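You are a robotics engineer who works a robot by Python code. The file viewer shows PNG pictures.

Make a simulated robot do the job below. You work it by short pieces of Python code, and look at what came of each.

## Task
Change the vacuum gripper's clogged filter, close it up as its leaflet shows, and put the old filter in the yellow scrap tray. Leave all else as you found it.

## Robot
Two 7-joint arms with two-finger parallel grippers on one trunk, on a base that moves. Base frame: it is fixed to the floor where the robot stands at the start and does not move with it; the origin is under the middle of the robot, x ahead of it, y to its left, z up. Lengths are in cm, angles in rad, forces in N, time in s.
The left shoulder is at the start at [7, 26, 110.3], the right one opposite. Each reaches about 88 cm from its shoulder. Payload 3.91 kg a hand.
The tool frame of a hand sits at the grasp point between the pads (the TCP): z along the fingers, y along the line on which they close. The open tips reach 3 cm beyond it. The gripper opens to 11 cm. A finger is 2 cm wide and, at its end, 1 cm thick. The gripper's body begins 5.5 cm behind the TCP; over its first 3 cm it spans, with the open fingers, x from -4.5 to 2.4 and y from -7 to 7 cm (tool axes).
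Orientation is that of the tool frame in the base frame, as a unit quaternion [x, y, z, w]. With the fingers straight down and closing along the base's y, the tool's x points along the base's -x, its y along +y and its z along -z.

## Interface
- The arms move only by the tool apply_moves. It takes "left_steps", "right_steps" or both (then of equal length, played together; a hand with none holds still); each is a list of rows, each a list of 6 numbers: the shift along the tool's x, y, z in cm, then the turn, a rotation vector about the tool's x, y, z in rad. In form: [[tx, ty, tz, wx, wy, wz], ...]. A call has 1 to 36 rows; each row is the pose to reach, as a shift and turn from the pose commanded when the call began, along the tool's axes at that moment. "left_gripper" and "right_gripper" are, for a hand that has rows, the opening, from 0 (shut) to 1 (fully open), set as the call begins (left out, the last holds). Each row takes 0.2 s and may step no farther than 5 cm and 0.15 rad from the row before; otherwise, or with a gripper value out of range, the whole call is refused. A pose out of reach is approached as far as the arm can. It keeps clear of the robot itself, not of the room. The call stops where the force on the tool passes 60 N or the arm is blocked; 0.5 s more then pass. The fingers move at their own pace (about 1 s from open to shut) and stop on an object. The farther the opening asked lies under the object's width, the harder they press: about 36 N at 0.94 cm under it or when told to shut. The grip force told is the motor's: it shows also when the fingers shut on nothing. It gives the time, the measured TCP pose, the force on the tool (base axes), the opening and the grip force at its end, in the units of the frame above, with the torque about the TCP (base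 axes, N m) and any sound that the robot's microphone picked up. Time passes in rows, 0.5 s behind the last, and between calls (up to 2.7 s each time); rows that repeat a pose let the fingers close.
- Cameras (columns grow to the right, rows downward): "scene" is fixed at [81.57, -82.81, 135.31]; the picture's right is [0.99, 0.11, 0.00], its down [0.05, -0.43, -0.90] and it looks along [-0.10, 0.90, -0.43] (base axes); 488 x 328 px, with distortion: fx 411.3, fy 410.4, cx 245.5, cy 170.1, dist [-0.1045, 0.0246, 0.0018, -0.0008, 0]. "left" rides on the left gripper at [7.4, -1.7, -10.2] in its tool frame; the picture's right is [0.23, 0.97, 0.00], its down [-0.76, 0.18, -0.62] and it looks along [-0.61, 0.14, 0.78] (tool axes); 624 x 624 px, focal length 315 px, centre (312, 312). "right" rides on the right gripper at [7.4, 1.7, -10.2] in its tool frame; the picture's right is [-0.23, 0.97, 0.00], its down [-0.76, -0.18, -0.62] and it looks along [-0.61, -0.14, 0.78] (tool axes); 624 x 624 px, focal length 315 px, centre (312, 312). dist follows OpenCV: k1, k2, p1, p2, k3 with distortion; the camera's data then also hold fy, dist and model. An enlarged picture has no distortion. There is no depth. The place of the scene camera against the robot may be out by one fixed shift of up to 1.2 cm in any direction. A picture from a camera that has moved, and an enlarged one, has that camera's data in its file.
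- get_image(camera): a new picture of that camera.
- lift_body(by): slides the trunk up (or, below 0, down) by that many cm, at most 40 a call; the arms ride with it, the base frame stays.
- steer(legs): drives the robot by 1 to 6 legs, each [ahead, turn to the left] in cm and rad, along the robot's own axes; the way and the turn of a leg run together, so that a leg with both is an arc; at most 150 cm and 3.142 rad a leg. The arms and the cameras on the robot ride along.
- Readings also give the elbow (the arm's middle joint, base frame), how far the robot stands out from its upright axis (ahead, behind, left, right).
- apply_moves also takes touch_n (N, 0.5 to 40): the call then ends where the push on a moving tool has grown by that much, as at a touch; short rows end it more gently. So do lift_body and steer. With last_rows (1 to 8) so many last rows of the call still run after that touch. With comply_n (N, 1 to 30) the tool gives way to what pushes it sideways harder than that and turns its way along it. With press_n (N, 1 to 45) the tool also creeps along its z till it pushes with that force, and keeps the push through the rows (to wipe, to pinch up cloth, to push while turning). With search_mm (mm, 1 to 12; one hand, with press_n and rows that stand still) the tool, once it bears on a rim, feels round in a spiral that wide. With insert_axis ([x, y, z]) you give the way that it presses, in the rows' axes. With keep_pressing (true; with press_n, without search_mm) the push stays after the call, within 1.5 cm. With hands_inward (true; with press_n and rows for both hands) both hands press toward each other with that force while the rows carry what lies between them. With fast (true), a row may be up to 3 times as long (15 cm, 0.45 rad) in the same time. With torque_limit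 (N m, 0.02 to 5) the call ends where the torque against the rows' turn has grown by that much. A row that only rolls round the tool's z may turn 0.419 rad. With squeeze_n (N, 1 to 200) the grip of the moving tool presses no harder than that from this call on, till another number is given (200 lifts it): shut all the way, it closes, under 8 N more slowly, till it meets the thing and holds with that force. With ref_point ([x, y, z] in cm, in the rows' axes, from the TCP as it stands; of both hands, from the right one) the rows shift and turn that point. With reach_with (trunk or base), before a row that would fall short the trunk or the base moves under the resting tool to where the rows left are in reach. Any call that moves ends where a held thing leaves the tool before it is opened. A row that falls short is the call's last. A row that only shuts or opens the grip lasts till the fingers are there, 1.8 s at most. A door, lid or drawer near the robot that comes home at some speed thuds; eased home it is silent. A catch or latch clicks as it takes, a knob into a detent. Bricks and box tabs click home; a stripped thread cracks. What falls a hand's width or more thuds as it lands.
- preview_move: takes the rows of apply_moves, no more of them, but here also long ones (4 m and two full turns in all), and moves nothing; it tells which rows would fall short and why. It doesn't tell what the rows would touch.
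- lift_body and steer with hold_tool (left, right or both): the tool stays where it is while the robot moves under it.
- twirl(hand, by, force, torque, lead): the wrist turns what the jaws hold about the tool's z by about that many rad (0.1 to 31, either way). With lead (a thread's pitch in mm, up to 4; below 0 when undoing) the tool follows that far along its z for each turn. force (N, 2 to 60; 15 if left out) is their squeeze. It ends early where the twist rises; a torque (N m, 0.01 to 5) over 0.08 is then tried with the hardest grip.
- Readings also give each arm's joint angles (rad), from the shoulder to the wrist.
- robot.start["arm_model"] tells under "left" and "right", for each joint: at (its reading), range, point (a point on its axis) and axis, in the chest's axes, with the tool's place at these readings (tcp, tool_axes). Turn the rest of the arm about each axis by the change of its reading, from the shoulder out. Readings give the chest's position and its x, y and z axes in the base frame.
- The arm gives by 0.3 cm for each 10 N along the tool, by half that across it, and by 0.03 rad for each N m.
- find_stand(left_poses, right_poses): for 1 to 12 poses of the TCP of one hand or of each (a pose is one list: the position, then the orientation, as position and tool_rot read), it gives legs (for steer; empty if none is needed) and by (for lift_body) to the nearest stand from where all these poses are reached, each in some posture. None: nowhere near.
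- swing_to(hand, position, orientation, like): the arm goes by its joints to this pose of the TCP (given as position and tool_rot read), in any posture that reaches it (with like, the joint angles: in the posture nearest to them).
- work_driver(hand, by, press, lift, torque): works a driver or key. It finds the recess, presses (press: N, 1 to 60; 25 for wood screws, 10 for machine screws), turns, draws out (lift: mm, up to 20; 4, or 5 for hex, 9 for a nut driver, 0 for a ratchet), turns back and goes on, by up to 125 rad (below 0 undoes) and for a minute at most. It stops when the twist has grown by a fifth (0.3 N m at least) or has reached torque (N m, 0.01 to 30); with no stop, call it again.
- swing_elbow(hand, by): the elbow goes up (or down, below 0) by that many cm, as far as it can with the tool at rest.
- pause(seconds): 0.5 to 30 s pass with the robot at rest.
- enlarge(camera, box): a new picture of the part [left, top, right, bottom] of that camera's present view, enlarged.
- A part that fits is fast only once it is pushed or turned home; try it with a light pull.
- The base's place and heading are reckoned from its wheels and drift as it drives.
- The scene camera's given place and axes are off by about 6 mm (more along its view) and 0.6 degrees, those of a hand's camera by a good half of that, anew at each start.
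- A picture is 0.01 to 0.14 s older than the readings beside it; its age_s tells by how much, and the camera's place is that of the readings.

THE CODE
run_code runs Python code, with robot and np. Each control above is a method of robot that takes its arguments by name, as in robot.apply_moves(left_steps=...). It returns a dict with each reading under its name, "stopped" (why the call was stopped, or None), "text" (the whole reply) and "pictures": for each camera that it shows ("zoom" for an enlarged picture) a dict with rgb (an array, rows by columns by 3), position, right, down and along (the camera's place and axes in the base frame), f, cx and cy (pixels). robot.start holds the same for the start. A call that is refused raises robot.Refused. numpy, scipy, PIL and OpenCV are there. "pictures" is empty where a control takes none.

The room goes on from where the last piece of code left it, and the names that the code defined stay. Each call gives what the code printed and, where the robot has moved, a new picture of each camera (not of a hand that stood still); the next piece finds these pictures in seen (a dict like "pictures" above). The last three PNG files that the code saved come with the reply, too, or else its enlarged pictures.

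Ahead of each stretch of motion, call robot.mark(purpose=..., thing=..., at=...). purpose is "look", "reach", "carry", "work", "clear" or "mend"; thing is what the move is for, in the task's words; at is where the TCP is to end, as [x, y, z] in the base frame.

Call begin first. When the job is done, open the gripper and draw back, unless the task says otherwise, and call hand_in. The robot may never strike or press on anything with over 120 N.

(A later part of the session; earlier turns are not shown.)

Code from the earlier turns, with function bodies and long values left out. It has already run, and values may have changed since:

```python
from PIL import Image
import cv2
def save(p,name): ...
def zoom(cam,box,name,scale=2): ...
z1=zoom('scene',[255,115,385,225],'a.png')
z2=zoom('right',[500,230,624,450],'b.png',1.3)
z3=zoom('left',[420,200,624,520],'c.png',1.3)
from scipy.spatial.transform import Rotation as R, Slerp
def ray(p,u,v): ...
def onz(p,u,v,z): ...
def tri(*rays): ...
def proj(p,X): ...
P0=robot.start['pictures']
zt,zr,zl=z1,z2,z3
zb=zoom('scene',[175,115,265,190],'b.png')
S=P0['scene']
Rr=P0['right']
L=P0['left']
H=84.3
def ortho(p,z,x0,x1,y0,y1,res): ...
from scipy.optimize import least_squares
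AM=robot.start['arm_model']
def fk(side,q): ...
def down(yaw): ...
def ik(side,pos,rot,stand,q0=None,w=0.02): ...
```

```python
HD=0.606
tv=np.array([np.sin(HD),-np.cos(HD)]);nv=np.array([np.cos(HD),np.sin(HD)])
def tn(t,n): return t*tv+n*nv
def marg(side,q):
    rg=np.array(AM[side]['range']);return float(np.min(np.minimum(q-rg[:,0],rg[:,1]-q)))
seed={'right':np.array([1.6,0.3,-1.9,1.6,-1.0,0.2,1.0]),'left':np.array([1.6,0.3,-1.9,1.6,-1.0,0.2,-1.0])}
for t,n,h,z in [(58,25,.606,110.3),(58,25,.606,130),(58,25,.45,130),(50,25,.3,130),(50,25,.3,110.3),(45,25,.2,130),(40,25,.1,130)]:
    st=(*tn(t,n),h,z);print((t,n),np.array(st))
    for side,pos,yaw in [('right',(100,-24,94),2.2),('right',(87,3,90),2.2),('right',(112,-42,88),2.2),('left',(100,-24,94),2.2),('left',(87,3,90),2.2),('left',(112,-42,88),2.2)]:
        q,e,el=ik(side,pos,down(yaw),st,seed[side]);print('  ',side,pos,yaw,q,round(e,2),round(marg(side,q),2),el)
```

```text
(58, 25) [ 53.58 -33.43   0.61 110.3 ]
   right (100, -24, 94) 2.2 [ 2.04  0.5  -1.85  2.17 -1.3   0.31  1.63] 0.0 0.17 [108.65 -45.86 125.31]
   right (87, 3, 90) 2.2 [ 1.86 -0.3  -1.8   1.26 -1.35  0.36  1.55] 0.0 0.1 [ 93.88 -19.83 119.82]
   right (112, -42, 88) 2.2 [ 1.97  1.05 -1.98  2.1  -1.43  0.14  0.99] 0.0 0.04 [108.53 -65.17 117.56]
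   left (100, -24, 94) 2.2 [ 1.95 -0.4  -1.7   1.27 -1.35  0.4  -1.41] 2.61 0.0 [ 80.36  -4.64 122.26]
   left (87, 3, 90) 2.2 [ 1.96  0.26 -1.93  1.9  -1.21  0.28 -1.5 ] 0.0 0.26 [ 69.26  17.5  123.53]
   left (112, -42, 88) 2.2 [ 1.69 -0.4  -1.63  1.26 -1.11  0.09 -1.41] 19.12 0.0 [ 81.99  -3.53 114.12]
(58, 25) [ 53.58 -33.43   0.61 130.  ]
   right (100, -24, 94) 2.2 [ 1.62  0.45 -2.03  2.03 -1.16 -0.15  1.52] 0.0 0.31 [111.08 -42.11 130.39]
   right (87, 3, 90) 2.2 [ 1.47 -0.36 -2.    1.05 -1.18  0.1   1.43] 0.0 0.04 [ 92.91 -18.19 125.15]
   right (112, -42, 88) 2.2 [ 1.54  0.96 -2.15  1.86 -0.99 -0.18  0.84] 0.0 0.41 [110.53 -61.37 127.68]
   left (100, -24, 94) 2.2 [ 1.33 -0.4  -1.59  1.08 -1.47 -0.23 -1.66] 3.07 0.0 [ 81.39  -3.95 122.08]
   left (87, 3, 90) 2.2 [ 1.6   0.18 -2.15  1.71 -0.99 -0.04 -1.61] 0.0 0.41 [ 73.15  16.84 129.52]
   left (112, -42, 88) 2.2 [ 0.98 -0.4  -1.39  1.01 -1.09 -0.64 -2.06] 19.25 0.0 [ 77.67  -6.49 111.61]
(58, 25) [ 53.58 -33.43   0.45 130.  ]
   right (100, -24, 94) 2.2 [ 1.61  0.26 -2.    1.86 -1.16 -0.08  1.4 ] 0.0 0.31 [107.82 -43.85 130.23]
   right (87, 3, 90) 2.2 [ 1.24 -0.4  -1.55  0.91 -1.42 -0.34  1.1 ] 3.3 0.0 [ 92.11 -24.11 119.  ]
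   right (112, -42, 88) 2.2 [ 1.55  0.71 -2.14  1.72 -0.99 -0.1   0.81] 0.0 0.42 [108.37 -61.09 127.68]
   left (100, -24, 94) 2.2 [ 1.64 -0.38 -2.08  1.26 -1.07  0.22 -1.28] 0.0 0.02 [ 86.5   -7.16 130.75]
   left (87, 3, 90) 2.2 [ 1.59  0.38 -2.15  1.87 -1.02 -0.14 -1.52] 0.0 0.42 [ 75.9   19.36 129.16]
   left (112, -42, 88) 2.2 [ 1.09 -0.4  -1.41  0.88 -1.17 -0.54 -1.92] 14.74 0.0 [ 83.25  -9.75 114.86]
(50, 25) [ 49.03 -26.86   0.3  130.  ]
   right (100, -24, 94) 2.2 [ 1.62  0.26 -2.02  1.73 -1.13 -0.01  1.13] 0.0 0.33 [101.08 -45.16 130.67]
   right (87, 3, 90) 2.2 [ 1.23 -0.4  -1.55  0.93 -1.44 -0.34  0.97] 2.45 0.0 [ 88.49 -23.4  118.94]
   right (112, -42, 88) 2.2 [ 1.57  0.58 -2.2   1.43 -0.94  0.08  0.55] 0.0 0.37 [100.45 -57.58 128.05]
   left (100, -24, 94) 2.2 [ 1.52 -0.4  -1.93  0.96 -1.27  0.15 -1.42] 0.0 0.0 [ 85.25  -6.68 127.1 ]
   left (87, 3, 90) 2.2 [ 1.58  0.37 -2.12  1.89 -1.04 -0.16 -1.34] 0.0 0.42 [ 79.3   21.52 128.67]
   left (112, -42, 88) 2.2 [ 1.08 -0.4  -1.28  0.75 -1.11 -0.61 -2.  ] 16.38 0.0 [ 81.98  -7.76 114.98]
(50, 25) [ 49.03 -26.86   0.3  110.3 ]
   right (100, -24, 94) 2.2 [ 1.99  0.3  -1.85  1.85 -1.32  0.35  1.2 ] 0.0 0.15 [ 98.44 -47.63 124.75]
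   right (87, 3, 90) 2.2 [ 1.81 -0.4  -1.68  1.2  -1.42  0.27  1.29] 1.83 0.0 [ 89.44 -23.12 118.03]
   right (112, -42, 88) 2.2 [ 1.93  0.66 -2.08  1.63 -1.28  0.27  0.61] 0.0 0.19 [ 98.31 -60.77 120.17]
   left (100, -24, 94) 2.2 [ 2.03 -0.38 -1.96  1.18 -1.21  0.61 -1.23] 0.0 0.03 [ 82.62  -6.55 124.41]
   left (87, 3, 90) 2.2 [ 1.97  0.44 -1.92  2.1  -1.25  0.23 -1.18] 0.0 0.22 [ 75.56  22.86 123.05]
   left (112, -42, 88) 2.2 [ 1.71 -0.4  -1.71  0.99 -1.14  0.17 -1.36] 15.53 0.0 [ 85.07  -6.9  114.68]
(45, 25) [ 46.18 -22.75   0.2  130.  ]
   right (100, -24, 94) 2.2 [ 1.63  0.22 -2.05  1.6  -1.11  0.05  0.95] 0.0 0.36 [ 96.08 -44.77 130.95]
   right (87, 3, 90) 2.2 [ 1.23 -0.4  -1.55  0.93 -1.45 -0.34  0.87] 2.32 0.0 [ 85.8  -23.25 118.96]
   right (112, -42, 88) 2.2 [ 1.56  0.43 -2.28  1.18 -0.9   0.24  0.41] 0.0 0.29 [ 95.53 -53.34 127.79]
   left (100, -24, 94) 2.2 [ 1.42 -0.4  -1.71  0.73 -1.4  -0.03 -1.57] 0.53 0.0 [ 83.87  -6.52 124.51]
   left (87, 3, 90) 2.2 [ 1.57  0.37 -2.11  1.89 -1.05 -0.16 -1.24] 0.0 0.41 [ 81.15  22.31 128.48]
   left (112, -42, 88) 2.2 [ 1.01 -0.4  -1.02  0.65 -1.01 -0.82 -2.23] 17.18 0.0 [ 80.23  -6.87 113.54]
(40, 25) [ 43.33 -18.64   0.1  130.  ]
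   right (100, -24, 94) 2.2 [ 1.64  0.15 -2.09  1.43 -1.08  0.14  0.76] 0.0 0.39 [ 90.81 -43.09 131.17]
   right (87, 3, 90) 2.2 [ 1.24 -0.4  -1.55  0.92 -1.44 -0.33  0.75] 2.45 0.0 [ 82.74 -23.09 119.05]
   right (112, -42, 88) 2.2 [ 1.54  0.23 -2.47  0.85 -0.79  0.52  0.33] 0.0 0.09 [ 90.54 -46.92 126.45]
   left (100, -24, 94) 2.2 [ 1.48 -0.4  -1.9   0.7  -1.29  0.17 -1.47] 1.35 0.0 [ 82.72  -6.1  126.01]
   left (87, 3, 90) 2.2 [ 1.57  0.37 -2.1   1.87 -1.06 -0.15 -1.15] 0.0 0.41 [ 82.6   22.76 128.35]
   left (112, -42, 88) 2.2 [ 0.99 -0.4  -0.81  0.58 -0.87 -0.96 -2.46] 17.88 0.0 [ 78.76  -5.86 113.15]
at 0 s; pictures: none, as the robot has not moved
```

```python
zc=robot.enlarge(camera='scene',box=[325,205,425,290])['pictures']['zoom']
def onplane(p,u,v,nrm,c):
    o,d=ray(p,u,v);nrm=np.array(nrm);return o+d*(c-o@nrm)/(d@nrm)
N3=np.r_[nv,0];T3=np.r_[tv,0]
ear=onz(zc,562/2,595/2,84.7);print('ear',ear,ear@T3,ear@N3)
for n,(u,v) in dict(endtop=(665,442),endbot=(645,552),captop=(616,262),capbot=(598,385)).items():
    X=onplane(zc,u/2,v/2,N3,ear@N3);print(n,X,X@T3)
X=onplane(zc,616/2,262/2,N3,ear@N3)
print('cap dia',np.linalg.norm(onz(zc,525/2,268/2,X[2]-.2)-onz(zc,706/2,278/2,X[2]-.2)))
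print('leaflet top',onplane(S,290,82,T3,31.8))
print('tray',[onz(zt,u/2,v/2,87.3) for u,v in [(215,452),(335,552),(578,475),(442,392)]])
def path(legs,s=(0.14,-0.15,0.003)):
    x,y,h=s;out=[]
    for d,a in legs:
        for i in range(50):
            h+=a/100;x+=d/50*np.cos(h);y+=d/50*np.sin(h);h+=a/100;out.append((x,y,h))
    return np.array(out)
for t,n,h,z in [(58,26,.42,128),(58,26,.35,128),(56,26,.33,128),(54,26,.28,128)]:
    st=(*tn(t,n),h,z);print((t,n),np.array(st))
    for side,pos,rot in [('right',X,down(2.2)),('right',(87.5,0,90),down(2.2)),('right',(87.5,1,90),R.from_rotvec(N3*0.4)*down(2.2)),('left',X,down(2.2)),('left',X+[0,0,10],down(2.2)),('left',X+T3*2,down(2.2))]:
        q,e,el=ik(side,pos,rot,st,seed[side]);print('  ',side,pos,q,round(e,2),round(marg(side,q),2),el)
```

```text
ear [100.9  -22.93  84.7 ] 76.31958562959123 69.86674883905056
endtop [102.   -24.52  90.67] 78.25216356392329
endbot [102.04 -24.58  87.53] 78.31980091186936
captop [100.74 -22.72  94.28] 76.05400873484352
capbot [100.83 -22.84  90.9 ] 76.2011165697086
cap dia 4.033509766503507
leaflet top [ 81.92  18.08 111.27]
tray [array([79.32,  5.45, 87.3 ]), array([84.26, -2.11, 87.3 ]), array([94.13,  5.05, 87.3 ]), array([88.93, 11.95, 87.3 ])]
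(58, 26) [ 54.41 -32.86   0.42 128.  ]
   right [100.74 -22.72  94.28] [ 1.65  0.21 -1.97  1.84 -1.18 -0.02  1.4 ] 0.0 0.29 [107.79 -43.17 129.92]
   right (87.5, 0, 90) [ 1.3  -0.4  -1.61  1.03 -1.47 -0.25  1.21] 1.55 0.0 [ 93.73 -24.46 118.87]
   right (87.5, 1, 90) [ 1.4  -0.21 -1.84  1.31 -0.91 -0.01  1.3 ] 0.0 0.19 [ 99.52 -29.24 121.04]
   left [100.74 -22.72  94.28] [ 1.68 -0.31 -2.04  1.35 -1.1   0.21 -1.25] 0.0 0.09 [ 88.03  -5.02 130.49]
   left [100.74 -22.72 104.28] [ 1.88 -0.28 -1.92  1.43 -1.18  0.35 -1.21] 0.0 0.13 [ 86.81  -4.25 137.74]
   left [101.88 -24.36  94.28] [ 1.68 -0.37 -2.06  1.26 -1.09  0.26 -1.26] 0.0 0.03 [ 88.04  -7.28 130.35]
(58, 26) [ 54.41 -32.86   0.35 128.  ]
   right [100.74 -22.72  94.28] [ 1.65  0.13 -1.96  1.76 -1.18  0.01  1.34] 0.0 0.29 [106.12 -43.74 129.83]
   right (87.5, 0, 90) [ 1.27 -0.4  -1.57  1.08 -1.46 -0.31  1.17] 3.62 0.0 [ 93.96 -27.32 117.93]
   right (87.5, 1, 90) [ 1.4  -0.3  -1.86  1.22 -0.91  0.05  1.25] 0.0 0.1 [ 97.48 -29.73 121.18]
   left [100.74 -22.72  94.28] [ 1.68 -0.22 -2.02  1.44 -1.11  0.16 -1.19] 0.0 0.18 [ 89.86  -3.96 130.5 ]
   left [100.74 -22.72 104.28] [ 1.87 -0.19 -1.9   1.52 -1.2   0.31 -1.15] 0.0 0.22 [ 88.62  -3.15 137.76]
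   left [101.88 -24.36  94.28] [ 1.68 -0.28 -2.03  1.35 -1.11  0.2  -1.21] 0.0 0.12 [ 89.93  -6.1  130.38]
(56, 26) [ 53.27 -31.22   0.33 128.  ]
   right [100.74 -22.72  94.28] [ 1.65  0.15 -1.97  1.75 -1.17  0.01  1.29] 0.0 0.29 [104.98 -43.96 129.95]
   right (87.5, 0, 90) [ 1.28 -0.4  -1.58  1.07 -1.47 -0.29  1.15] 2.84 0.0 [ 93.   -26.45 118.2 ]
   right (87.5, 1, 90) [ 1.4  -0.28 -1.86  1.25 -0.91  0.05  1.23] 0.0 0.13 [ 97.11 -29.78 121.26]
   left [100.74 -22.72  94.28] [ 1.68 -0.25 -2.03  1.38 -1.11  0.19 -1.19] 0.0 0.15 [ 89.32  -4.16 130.39]
   left [100.74 -22.72 104.28] [ 1.87 -0.22 -1.91  1.46 -1.2   0.33 -1.15] 0.0 0.19 [ 88.15  -3.33 137.62]
   left [101.88 -24.36  94.28] [ 1.68 -0.31 -2.05  1.28 -1.1   0.24 -1.22] 0.0 0.09 [ 89.28  -6.38 130.25]
(54, 26) [ 52.13 -29.58   0.28 128.  ]
   right [100.74 -22.72  94.28] [ 1.66  0.13 -1.98  1.71 -1.17  0.03  1.21] 0.0 0.3 [103.   -44.25 130.03]
   right (87.5, 0, 90) [ 1.27 -0.4  -1.58  1.08 -1.47 -0.29  1.11] 2.96 0.0 [ 92.03 -26.8  118.13]
   right (87.5, 1, 90) [ 1.41 -0.29 -1.87  1.24 -0.91  0.08  1.19] 0.0 0.11 [ 95.75 -29.95 121.42]
   left [100.74 -22.72  94.28] [ 1.67 -0.24 -2.03  1.35 -1.11  0.2  -1.18] 0.0 0.16 [ 89.51  -3.97 130.29]
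   left [100.74 -22.72 104.28] [ 1.86 -0.21 -1.92  1.44 -1.2   0.34 -1.14] 0.0 0.19 [ 88.4   -3.11 137.48]
   left [101.88 -24.36  94.28] [ 1.67 -0.3  -2.06  1.26 -1.1   0.25 -1.2 ] 0.0 0.1 [ 89.38  -6.22 130.14]
at 0 s; pictures: 017_zoom.png
```

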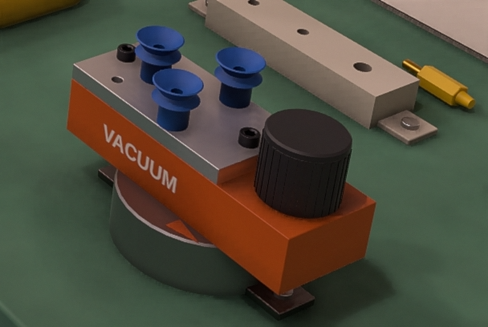

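```python
goal=np.array([53.3,-31.2,0.36])
def legs_of(v): return [[14,v[0]],[v[1],0],[16,goal[2]-0.003-v[0]]]
s=least_squares(lambda v:path(legs_of(v))[-1,:2]-goal[:2],[-0.6,30]);legs=[[float(a),float(b)] for a,b in legs_of(s.x)]
pp=path(legs);print(legs,pp[-1],(pp[:,:2]@tv).max(),(pp[:,:2]@nv).max())
robot.mark(purpose='reach',thing="vacuum gripper's filter cap",at=[115,-46,126])
r=robot.lift_body(by=18);print(r['stopped'])
r=robot.steer(legs=legs);print(r['text']);last=r
```

```text
[[14.0, -0.7429647598135699], [34.483413160202936, 0.0], [16.0, 1.0999647598135698]] [ 53.3  -31.2    0.36] 56.00315010286548 26.037994902755518
None
clock: 10.2
left_position: [86.08, -11.71, 133.52]
left_tool_rot: [-0.185, 0.983, 0.001, 0.0]
left_ft_force: [-0.1, -0.4, 0.3]
left_ft_torque: [0.01, -0.01, 0.03]
left_finger_gap: 11.01
left_grasp_force: 0.1
left_joint angles: [2.438, 0.255, -1.576, 1.915, -1.463, 0.862, -3.005]
left_elbow: [71.27, 8.35, 156.95]
right_position: [115.49, -47.37, 125.99]
right_tool_rot: [-0.183, 0.983, 0.0, 0.001]
right_ft_force: [-0.1, -0.4, 0.0]
right_ft_torque: [-0.01, -0.03, 0.02]
right_finger_gap: 11.01
right_grasp_force: 0.1
right_joint angles: [2.419, 0.613, -2.236, 1.595, -1.463, 0.658, 2.358]
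right_elbow: [98.14, -65.05, 151.4]
trunk travel left (down, up): [-79.3, 14.7]
robot x, y, heading: [53.85, -33.41, 0.374]
stands out: [57.8, 28.4, 38.0, 54.1]
chest position: [53.76, -33.14, 128.37]
chest axes: [[0.9321, 0.3622, -0.0005], [-0.3622, 0.9321, -0.0003], [0.0003, 0.0004, 1.0]]
at 10 s; pictures: scene, right, left
```

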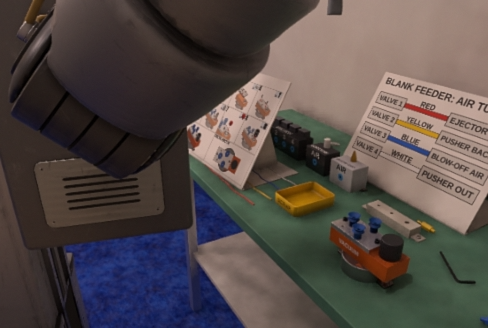

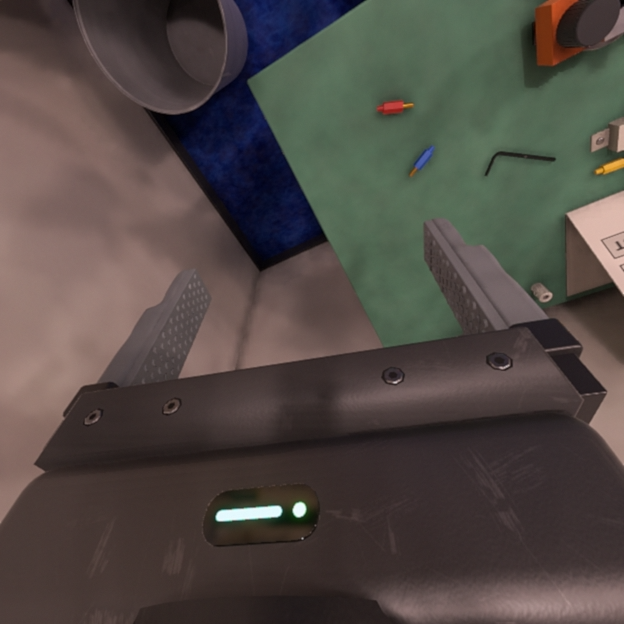

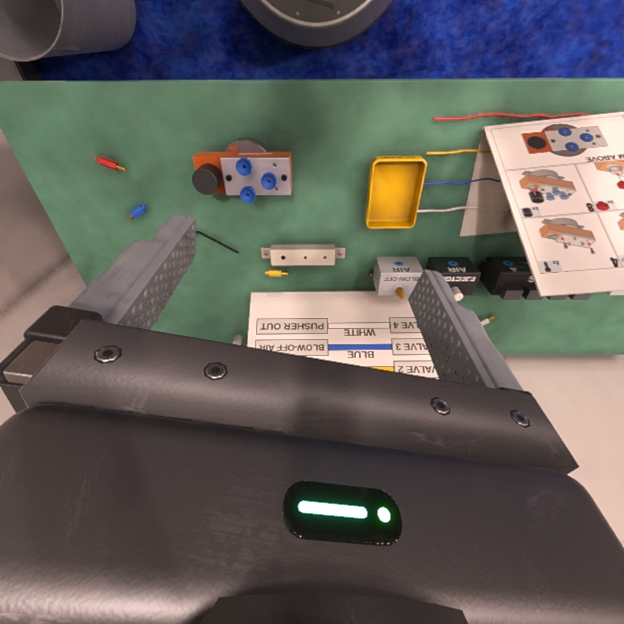

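```python
P1=dict(seen)
a1=zoom('right',[500,250,600,350],'a.png',1.3)
b1=zoom('left',[195,290,295,390],'b.png',1.3)
c1=zoom('left',[180,120,360,300],'c.png',1.5)
```

```text
at 10 s; pictures: a.png, b.png, c.png
```

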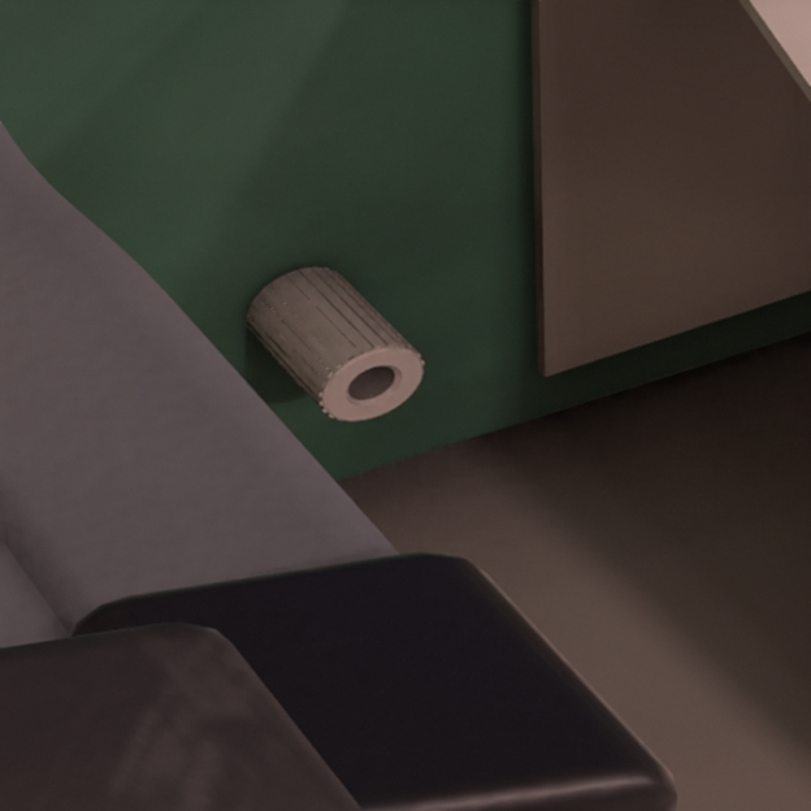

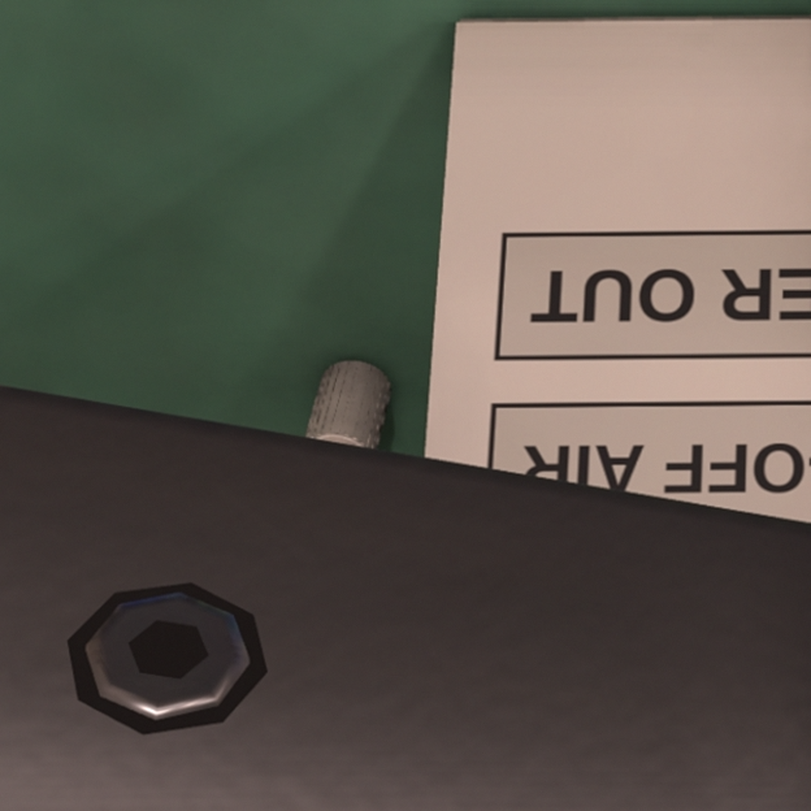

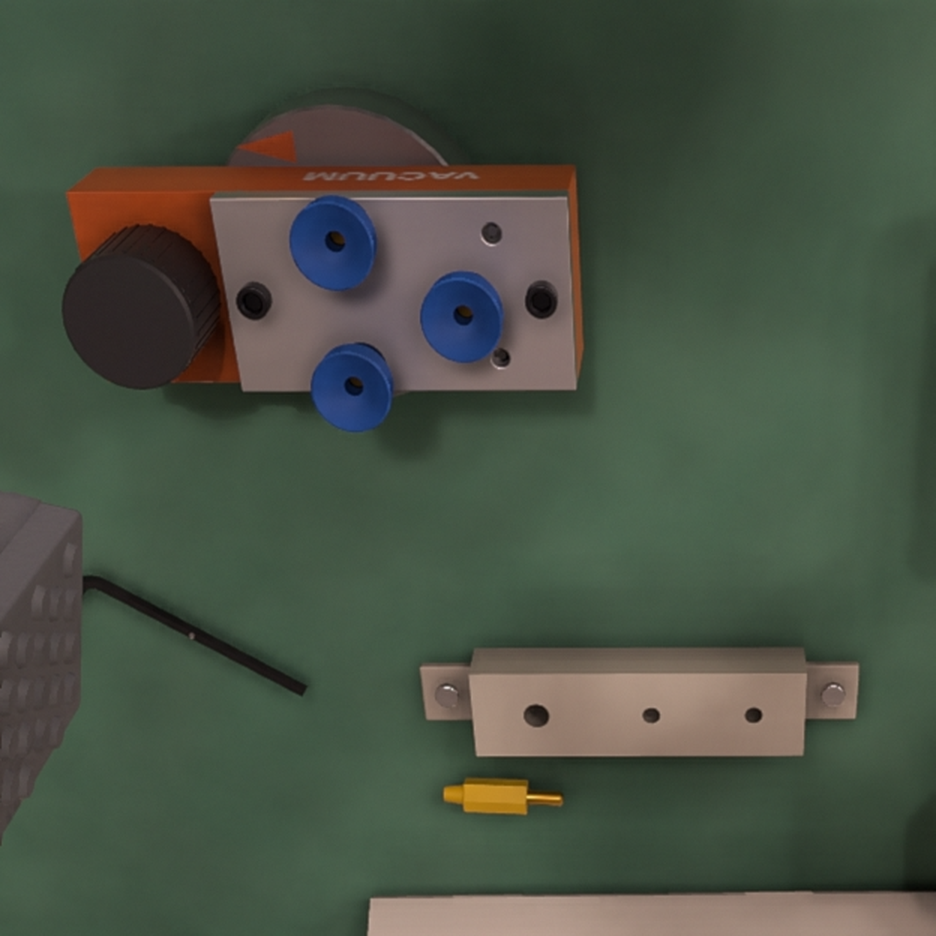

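```python
a2=zoom('right',[520,0,624,104],'a.png',1.5)
b2=zoom('right',[360,40,624,304],'b.png',1.5)
c2=zoom('left',[470,110,624,300],'c.png',1.5)
```

```text
at 10 s; pictures: a.png, b.png, c.png
```

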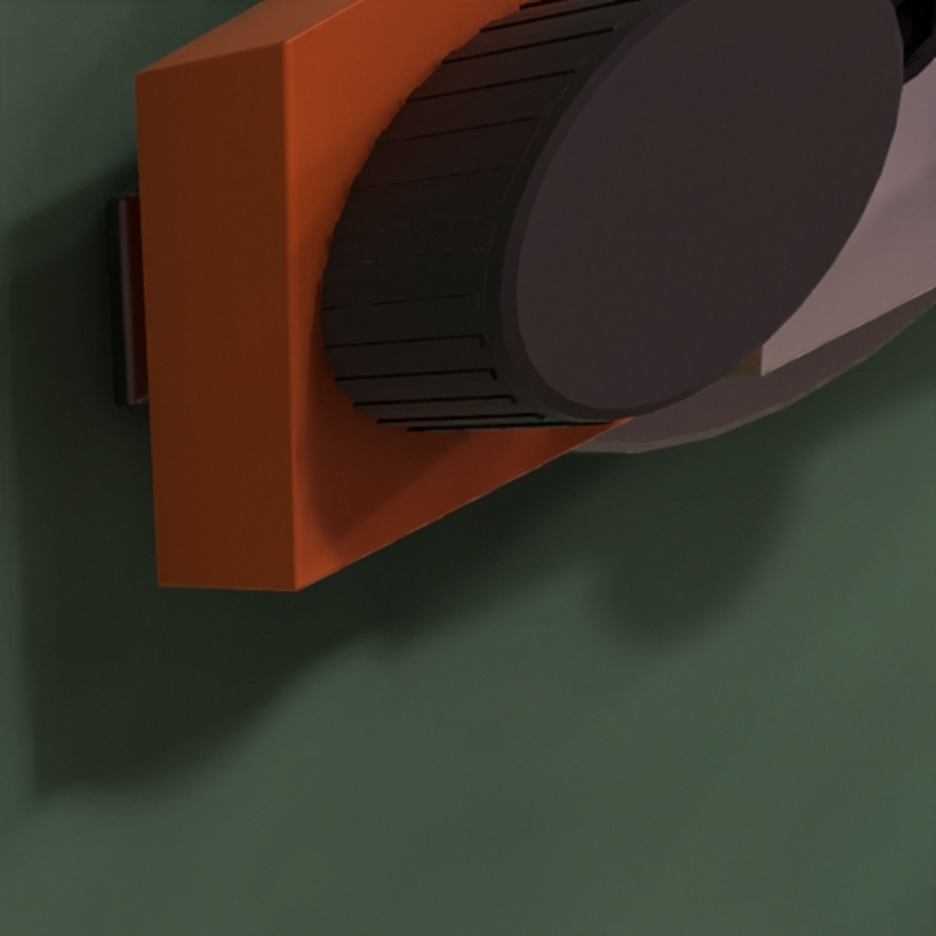

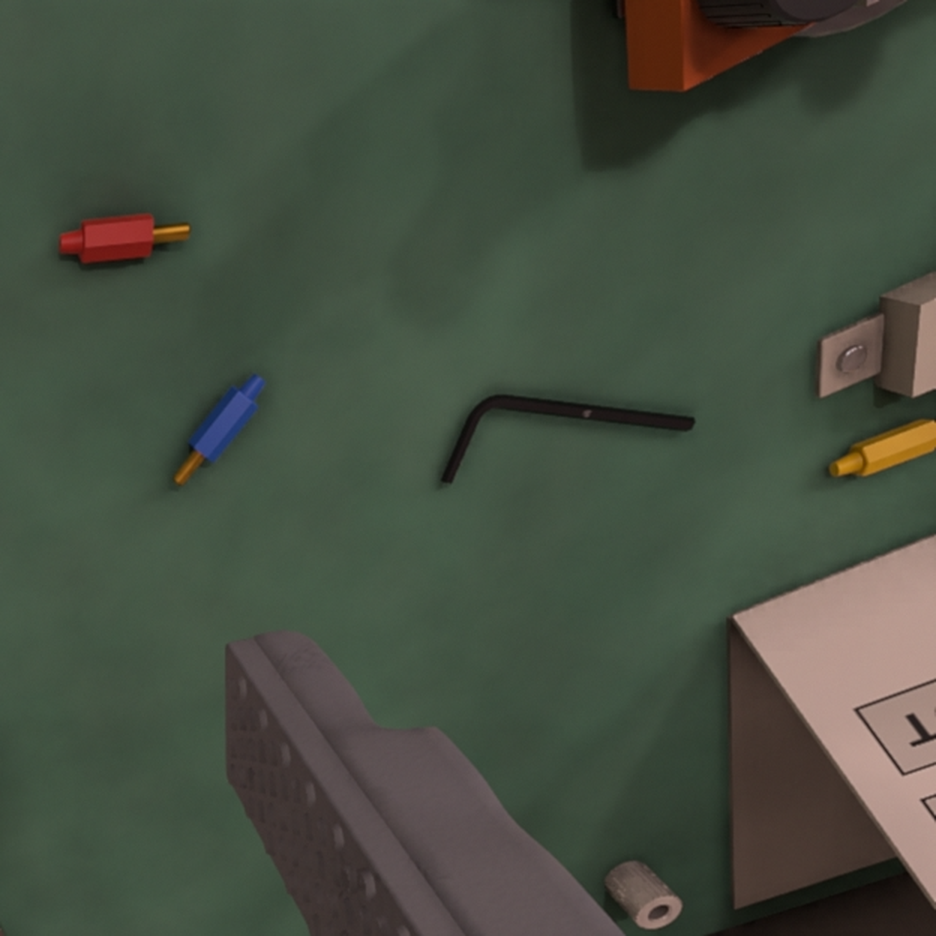

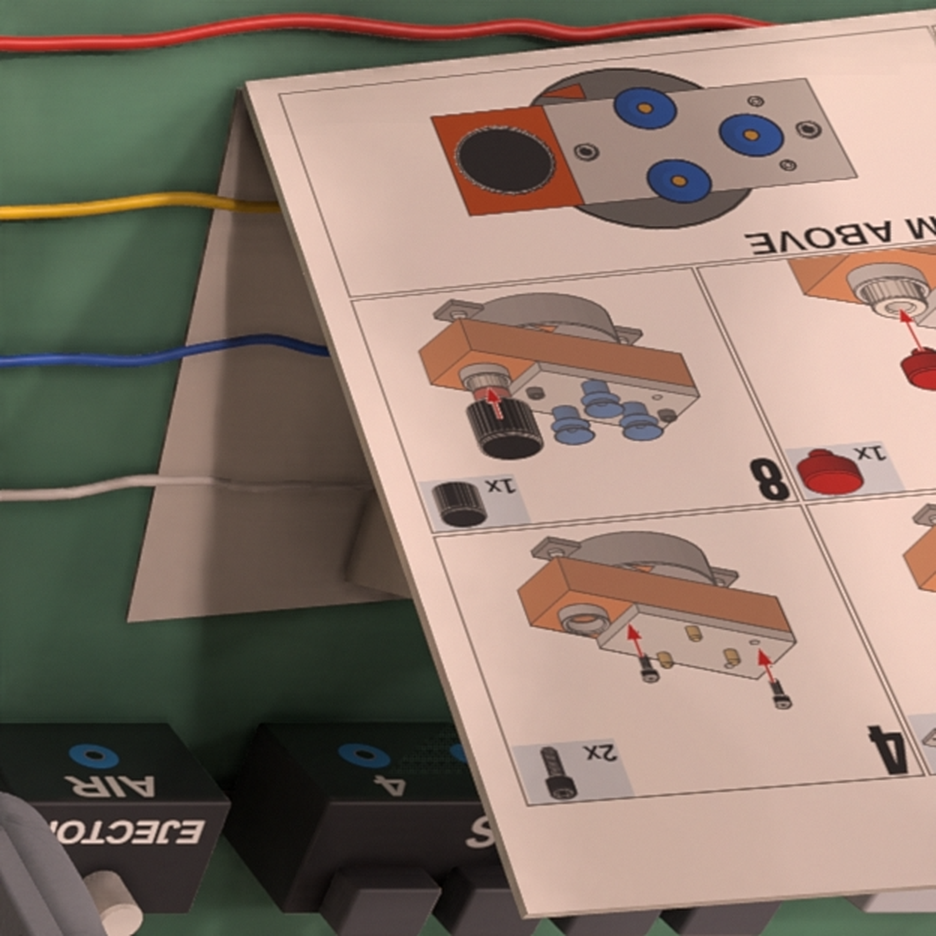

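```python
def T(X): return np.array([X@T3,X@N3,X[2]])
def show(n,*rs):
    X,e=tri(*rs);print(n,X,'tnz',T(X),np.round(e,2));return X
show('body corner near top',ray(c1,67/1.5,192/1.5),ray(a2,286/1.5,43/1.5))
show('body corner near bot',ray(c1,93/1.5,169/1.5),ray(a2,137/1.5,73/1.5))
show('plate corner',ray(c1,242/1.5,391/1.5),ray(a2,762/1.5,375/1.5))
show('key mark',ray(c1,192/1.5,635/1.5),ray(b2,587/1.5,413/1.5))
show('rest screw',ray(c1,446/1.5,696/1.5),ray(b2,853/1.5,359/1.5))
show('board corner',ray(c1,370/1.5,899/1.5),ray(b2,733/1.5,617/1.5))
show('table corner',ray(P1['left'],0,82),ray(P1['right'],248,80))
show('filter foot',ray(b1,356/1.3,388/1.3),ray(a1,297/1.3,304/1.3))
```

```text
body corner near top [ 99.83 -24.4   90.65] tnz [76.91 68.16 90.65] [0.16 0.16]
body corner near bot [ 99.83 -24.47  87.68] tnz [76.97 68.11 87.68] [0.13 0.13]
plate corner [101.84 -17.59  91.66] tnz [72.46 73.69 91.66] [0.17 0.17]
key mark [114.39 -15.42  84.99] tnz [77.83 85.24 84.99] [0.19 0.19]
rest screw [110.96  -6.03  85.28] tnz [68.16 87.77 85.28] [0.19 0.19]
board corner [121.56  -3.9   85.14] tnz [72.44 97.69 85.14] [0.2 0.2]
table corner [111.52 -57.42  78.3 ] tnz [110.71  58.96  78.3 ] [0.06 0.06]
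filter foot [136.15   0.12  84.64] tnz [ 77.45 111.97  84.64] [0.15 0.15]
at 10 s; pictures: none, as the robot has not moved
```

```python
H=84.7
for n,(p,u,v,s,z) in dict(footback=(a1,545,376,1.3,H+.2),footfront=(b2,730,620,1.5,H+.2),tableback1=(a1,345,480,1.3,H),tableback2=(a1,810,335,1.3,H),ffoot=(a1,297,304,1.3,H),tcorner=(P1['right'],248,80,1,H),tside=(P1['right'],383,346,1,H),tfront=(P1['right'],363,1,1,H),red=(b2,118,238,1.5,H+.6),blue=(b2,222,425,1.5,H+.6),keyb=(b2,490,400,1.5,H),keye=(b2,692,423,1.5,H),wallcorner=(P1['right'],261,268,1,8),wall2=(P1['right'],325,242,1,8)).items():
    X=onz(p,u/s,v/s,z);print(n,X,T(X))
F0=onz(a1,297/1.3,304/1.3,H)
X,e=tri(ray(a1,372/1.3,384/1.3),(F0,np.array([0,0,1.])));print('filter top',X,e)
for u,v in [(322,400),(423,368),(385,347),(355,420)]: print(np.linalg.norm(onz(a1,u/1.3,v/1.3,X[2])-X))
for u,v in [(349,392),(396,375)]: print('hole',np.linalg.norm(onz(a1,u/1.3,v/1.3,X[2])-X))
print('board edge',T(onplane(b2,935/1.5,920/1.5,T3,72.4)))
bl=onz(P1['left'],249,293,H);print(T(bl))
print('board topleft',[T(onplane(S,386,72,T3,t)) for t in (32,35,40)])
print('tray',[T(onz(P1['left'],u,v,H+3)) for u,v in [(373,160),(427,160),(416,228),(366,228)]])
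cap=onz(c1,127/1.5,322/1.5,94.3);print('cap',cap,T(cap)); print(T(onz(a2,703/1.5,180/1.5,94.3)))
print('cups',[T(onz(c1,u/1.5,v/1.5,94.2)) for u,v in [(332,247),(352,391),(461,319)]])
print('screw',T(onz(c1,252/1.5,303/1.5,92.3)))
```

```text
footback [137.28   7.32  84.9 ] [ 72.18 117.01  84.9 ]
footfront [121.94  -3.55  84.9 ] [72.37 98.21 84.9 ]
tableback1 [141.11   4.56  84.7 ] [ 76.62 118.58  84.7 ]
tableback2 [135.35  13.16  84.7 ] [ 66.27 118.75  84.7 ]
ffoot [136.27   0.22  84.7 ] [ 77.43 112.13  84.7 ]
tcorner [111.1  -56.45  84.7 ] [109.68  59.16  84.7 ]
tside [156.1  -25.19  84.7 ] [109.61 113.95  84.7 ]
tfront [101.69 -43.23  84.7 ] [93.45 58.96 84.7 ]
red [111.29 -36.72  85.3 ] [93.57 70.56 85.3 ]
blue [117.09 -30.41  85.3 ] [91.68 78.92 85.3 ]
keyb [114.68 -19.39  84.7 ] [81.26 83.22 84.7 ]
keye [114.32 -10.44  84.7 ] [73.69 88.02 84.7 ]
wallcorner [186.18 -61.42   8.  ] [156.53 118.04   8.  ]
wall2 [168.96 -33.98   8.  ] [124.17 119.52   8.  ]
filter top [136.3    0.21  87.94] [0.03269675297369282, 0.032696752973669564]
1.0902282082660992
1.0423480446382853
1.041834668914378
1.068913223681746
hole 0.5176637210831903
hole 0.47744963957255504
board edge [ 72.4  106.63  98.51]
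[73.01 97.78 84.7 ]
board topleft [array([ 32.  , 110.77, 110.73]), array([ 35.  , 107.46, 111.62]), array([ 40.  , 101.96, 113.11])]
tray [array([48.54, 69.23, 87.7 ]), array([39.69, 69.27, 87.7 ]), array([39.13, 81.03, 87.7 ]), array([48.49, 80.98, 87.7 ])]
cap [100.65 -21.18  94.3 ] [74.74 70.66 94.3 ]
[74.81 70.98 94.3 ]
cups [array([68.55, 68.68, 94.2 ]), array([68.51, 72.69, 94.2 ]), array([65.08, 70.65, 94.2 ])]
screw [71.54 70.71 92.3 ]
at 10 s; pictures: none, as the robot has not moved
```

```python
def W(t,n,z): return t*T3+n*N3+np.array([0,0,z])
def lean(az,tilt,camup=True):
    # fingers point along heading (HD+az), tilted from straight down; closing axis level
    h=np.array([np.cos(HD+az),np.sin(HD+az),0]);z=h*np.sin(tilt)-np.array([0,0,1])*np.cos(tilt)
    x=h*np.cos(tilt)+np.array([0,0,1])*np.sin(tilt)
    if not camup:x=-x
    return R.from_matrix(np.c_[x,np.cross(z,x),z])
NF=W(77.45,112.1,87.3)
print(T(np.array([53.85,-33.41,0])))
print('leg',T(onz(Rr,319,270,0)),T(onz(L,437,150,0)))
for st in [(53.8,-33.2,.371,128.4),(53.8,-33.2,.371,112),(53.8+7*.932,-33.2+7*.362,.371,128.4),(53.8+7*.932,-33.2+7*.362,.371,118),(53.8+7*.932,-33.2+7*.362,.45,118)]:
    print(np.array(st),T(np.array([*st[:2],0])))
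    for az,tl in [(0.7,0.6),(0.7,0.8),(0.7,1.0),(1.0,0.6),(1.0,0.8),(1.3,.5)]:
        rot=lean(az,tl);pos=NF-rot.apply([0,0,2.2])
        q,e,el=ik('right',pos,rot,st,[1.5,0.3,-1.9,1.0,-0.3,0.2,-1]);print('  ',az,tl,q,round(e,2),round(marg('right',q),2),T(el))
    for side,pos,rot in [('right',cap,down(HD+np.pi/2)),('right',W(44.5,75,90),R.from_rotvec(N3*0.4)*down(2.2)),('left',cap+[0,0,2],down(HD+np.pi/2))]:
        q,e,el=ik(side,pos,rot,st,seed[side]);print('  ',side,pos,q,round(e,2),round(marg(side,q),2),T(el))
im=Image.fromarray(S['rgb']).crop((0,0,160,260)).resize((640,1040),Image.LANCZOS);im=Image.fromarray((255*(np.array(im)/255.)**0.6).astype(np.uint8));im.save('a.png')
```

```text
[58.13 25.23  0.  ]
leg [103.79  67.44   0.  ] [-21.06  68.89   0.  ]
[ 53.8  -33.2    0.37 128.4 ] [57.93 25.31  0.  ]
   0.7 0.6 [ 1.32 -0.19 -2.57  0.19 -0.1   0.6  -1.11] 10.41 0.0 [ 84.39  62.18 116.78]
   0.7 0.8 [ 1.27 -0.15 -2.41  0.18 -0.    0.52 -1.2 ] 9.19 0.15 [ 85.46  61.65 115.25]
   0.7 1.0 [ 1.21 -0.11 -2.07  0.18 -0.    0.48 -1.5 ] 8.68 0.15 [ 86.18  61.05 113.76]
   1.0 0.6 [ 1.33 -0.16 -2.57  0.18 -0.02  0.73 -1.31] 12.46 0.0 [ 85.5   62.23 116.93]
   1.0 0.8 [ 1.28 -0.12 -2.34  0.18 -0.    0.7  -1.47] 11.9 0.15 [ 86.63  61.77 115.7 ]
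   1.3 0.5 [ 1.36 -0.17 -2.57  0.19 -0.11  0.86 -1.62] 15.1 0.0 [ 85.3   62.56 118.01]
   right [100.65 -21.18  94.3 ] [ 1.64  0.11 -1.96  1.7  -1.18  0.02  1.35] 0.0 0.28 [ 94.93  62.62 129.81]
   right [86.99  6.14 90.  ] [ 1.26 -0.4  -1.62  0.9  -1.08 -0.05  0.98] 1.04 0.0 [ 75.14  61.27 118.09]
   left [100.65 -21.18  96.3 ] [ 1.71 -0.21 -2.02  1.44 -1.12  0.2  -1.25] 0.0 0.2 [ 52.87  71.01 132.28]
[ 53.8  -33.2    0.37 112.  ] [57.93 25.31  0.  ]
   0.7 0.6 [ 1.54 -0.2  -2.57  0.19 -0.16  0.8  -1.04] 7.3 0.0 [ 84.43  63.84 108.41]
   0.7 0.8 [ 1.49 -0.16 -2.5   0.18 -0.    0.71 -1.01] 5.44 0.07 [ 85.76  63.61 106.61]
   0.7 1.0 [ 1.43 -0.12 -2.23  0.18 -0.    0.63 -1.24] 4.25 0.15 [ 86.63  63.31 104.95]
   1.0 0.6 [ 1.54 -0.17 -2.57  0.18 -0.05  0.93 -1.22] 9.45 0.0 [ 85.71  63.81 108.18]
   1.0 0.8 [ 1.49 -0.12 -2.38  0.18 -0.    0.88 -1.3 ] 8.38 0.15 [ 87.03  63.59 106.78]
   1.3 0.5 [ 1.56 -0.17 -2.57  0.19 -0.13  1.06 -1.53] 12.47 0.0 [ 85.54  63.9  109.14]
   right [100.65 -21.18  94.3 ] [ 1.95  0.15 -1.81  1.8  -1.31  0.32  1.41] 0.0 0.16 [ 95.71  59.89 125.35]
   right [86.99  6.14 90.  ] [ 1.73 -0.4  -1.72  1.11 -1.04  0.32  1.37] 0.07 0.0 [ 75.47  62.54 116.71]
   left [100.65 -21.18  96.3 ] [ 2.02 -0.16 -1.86  1.49 -1.24  0.47 -1.24] 0.0 0.22 [ 50.79  68.66 127.4 ]
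[ 60.32 -30.67   0.37 128.4 ] [59.56 32.12  0.  ]
   0.7 0.6 [ 1.31 -0.21 -2.57  0.19 -0.12  0.64 -1.11] 4.5 0.0 [ 85.32  68.81 116.28]
   0.7 0.8 [ 1.25 -0.16 -2.41  0.18 -0.    0.56 -1.21] 3.23 0.15 [ 86.66  68.15 114.43]
   0.7 1.0 [ 1.17 -0.11 -2.04  0.18 -0.    0.52 -1.54] 2.76 0.15 [ 87.53  67.39 112.69]
   1.0 0.6 [ 1.31 -0.17 -2.57  0.18 -0.03  0.79 -1.32] 6.61 0.0 [ 86.62  68.85 116.34]
   1.0 0.8 [ 1.26 -0.12 -2.33  0.18 -0.    0.76 -1.48] 6.05 0.15 [ 87.97  68.3  114.91]
   1.3 0.5 [ 1.34 -0.18 -2.57  0.19 -0.14  0.92 -1.63] 9.36 0.0 [ 86.33  69.24 117.58]
   right [100.65 -21.18  94.3 ] [ 1.64  0.1  -1.96  1.97 -1.19 -0.08  1.6 ] 0.0 0.27 [ 96.36  69.48 129.78]
   right [86.99  6.14 90.  ] [ 1.3  -0.4  -1.75  1.17 -1.01 -0.1   1.26] 0.0 0.0 [ 76.88  68.33 118.88]
   left [100.65 -21.18  96.3 ] [ 1.7  -0.2  -1.94  1.7  -1.16  0.08 -1.02] 0.0 0.21 [ 54.27  77.98 132.03]
[ 60.32 -30.67   0.37 118.  ] [59.56 32.12  0.  ]
   0.7 0.6 [ 1.46 -0.22 -2.57  0.2  -0.18  0.79 -1.07] 2.11 0.0 [ 85.25  70.22 111.41]
   0.7 0.8 [ 1.4  -0.17 -2.48  0.18 -0.    0.71 -1.07] 0.35 0.09 [ 86.87  69.79 109.27]
   0.7 1.0 [ 1.39 -0.01 -2.12  0.46 -0.04  0.47 -1.39] 0.0 0.39 [ 91.97  69.49 109.74]
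   1.0 0.6 [ 1.45 -0.18 -2.57  0.19 -0.06  0.93 -1.26] 4.28 0.0 [ 86.71  70.19 111.12]
   1.0 0.8 [ 1.4  -0.13 -2.37  0.18 -0.    0.89 -1.36] 3.35 0.15 [ 88.24  69.81 109.52]
   1.3 0.5 [ 1.49 -0.19 -2.57  0.2  -0.16  1.06 -1.58] 7.29 0.0 [ 86.45  70.39 112.31]
   right [100.65 -21.18  94.3 ] [ 1.86  0.14 -1.84  2.07 -1.24  0.15  1.68] 0.0 0.23 [ 97.12  67.89 128.04]
   right [86.99  6.14 90.  ] [ 1.58 -0.39 -1.71  1.35 -1.03  0.06  1.5 ] 0.0 0.01 [ 77.6   69.76 117.78]
   left [100.65 -21.18  96.3 ] [ 1.91 -0.16 -1.81  1.77 -1.22  0.27 -0.97] 0.0 0.24 [ 52.65  77.   129.55]
[ 60.32 -30.67   0.45 118.  ] [59.56 32.12  0.  ]
   0.7 0.6 [ 1.46 -0.14 -2.57  0.2  -0.18  0.82 -1.07] 0.24 0.0 [ 85.17  72.33 111.35]
   0.7 0.8 [ 1.51  0.07 -2.2   0.6  -0.22  0.45 -1.33] 0.0 0.36 [ 92.16  72.26 113.91]
   0.7 1.0 [ 1.44  0.18 -2.09  0.74 -0.04  0.31 -1.41] 0.0 0.48 [ 96.17  71.09 111.69]
   1.0 0.6 [ 1.45 -0.1  -2.57  0.18 -0.04  0.97 -1.25] 2.45 0.0 [ 86.74  72.28 110.99]
   1.0 0.8 [ 1.4  -0.04 -2.35  0.18 -0.    0.92 -1.37] 1.53 0.15 [ 88.34  71.89 109.38]
   1.3 0.5 [ 1.48 -0.11 -2.57  0.2  -0.16  1.09 -1.58] 5.49 0.0 [ 86.38  72.49 112.2 ]
   right [100.65 -21.18  94.3 ] [ 1.87  0.22 -1.86  2.16 -1.23  0.13  1.76] 0.0 0.24 [ 97.14  69.86 128.37]
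   right [86.99  6.14 90.  ] [ 1.58 -0.3  -1.71  1.44 -1.03  0.02  1.57] 0.0 0.1 [ 77.94  72.   117.74]
   left [100.65 -21.18  96.3 ] [ 1.92 -0.24 -1.81  1.68 -1.22  0.3  -1.05] 0.0 0.16 [ 52.08  74.92 129.5 ]
at 10 s; pictures: a.png
```

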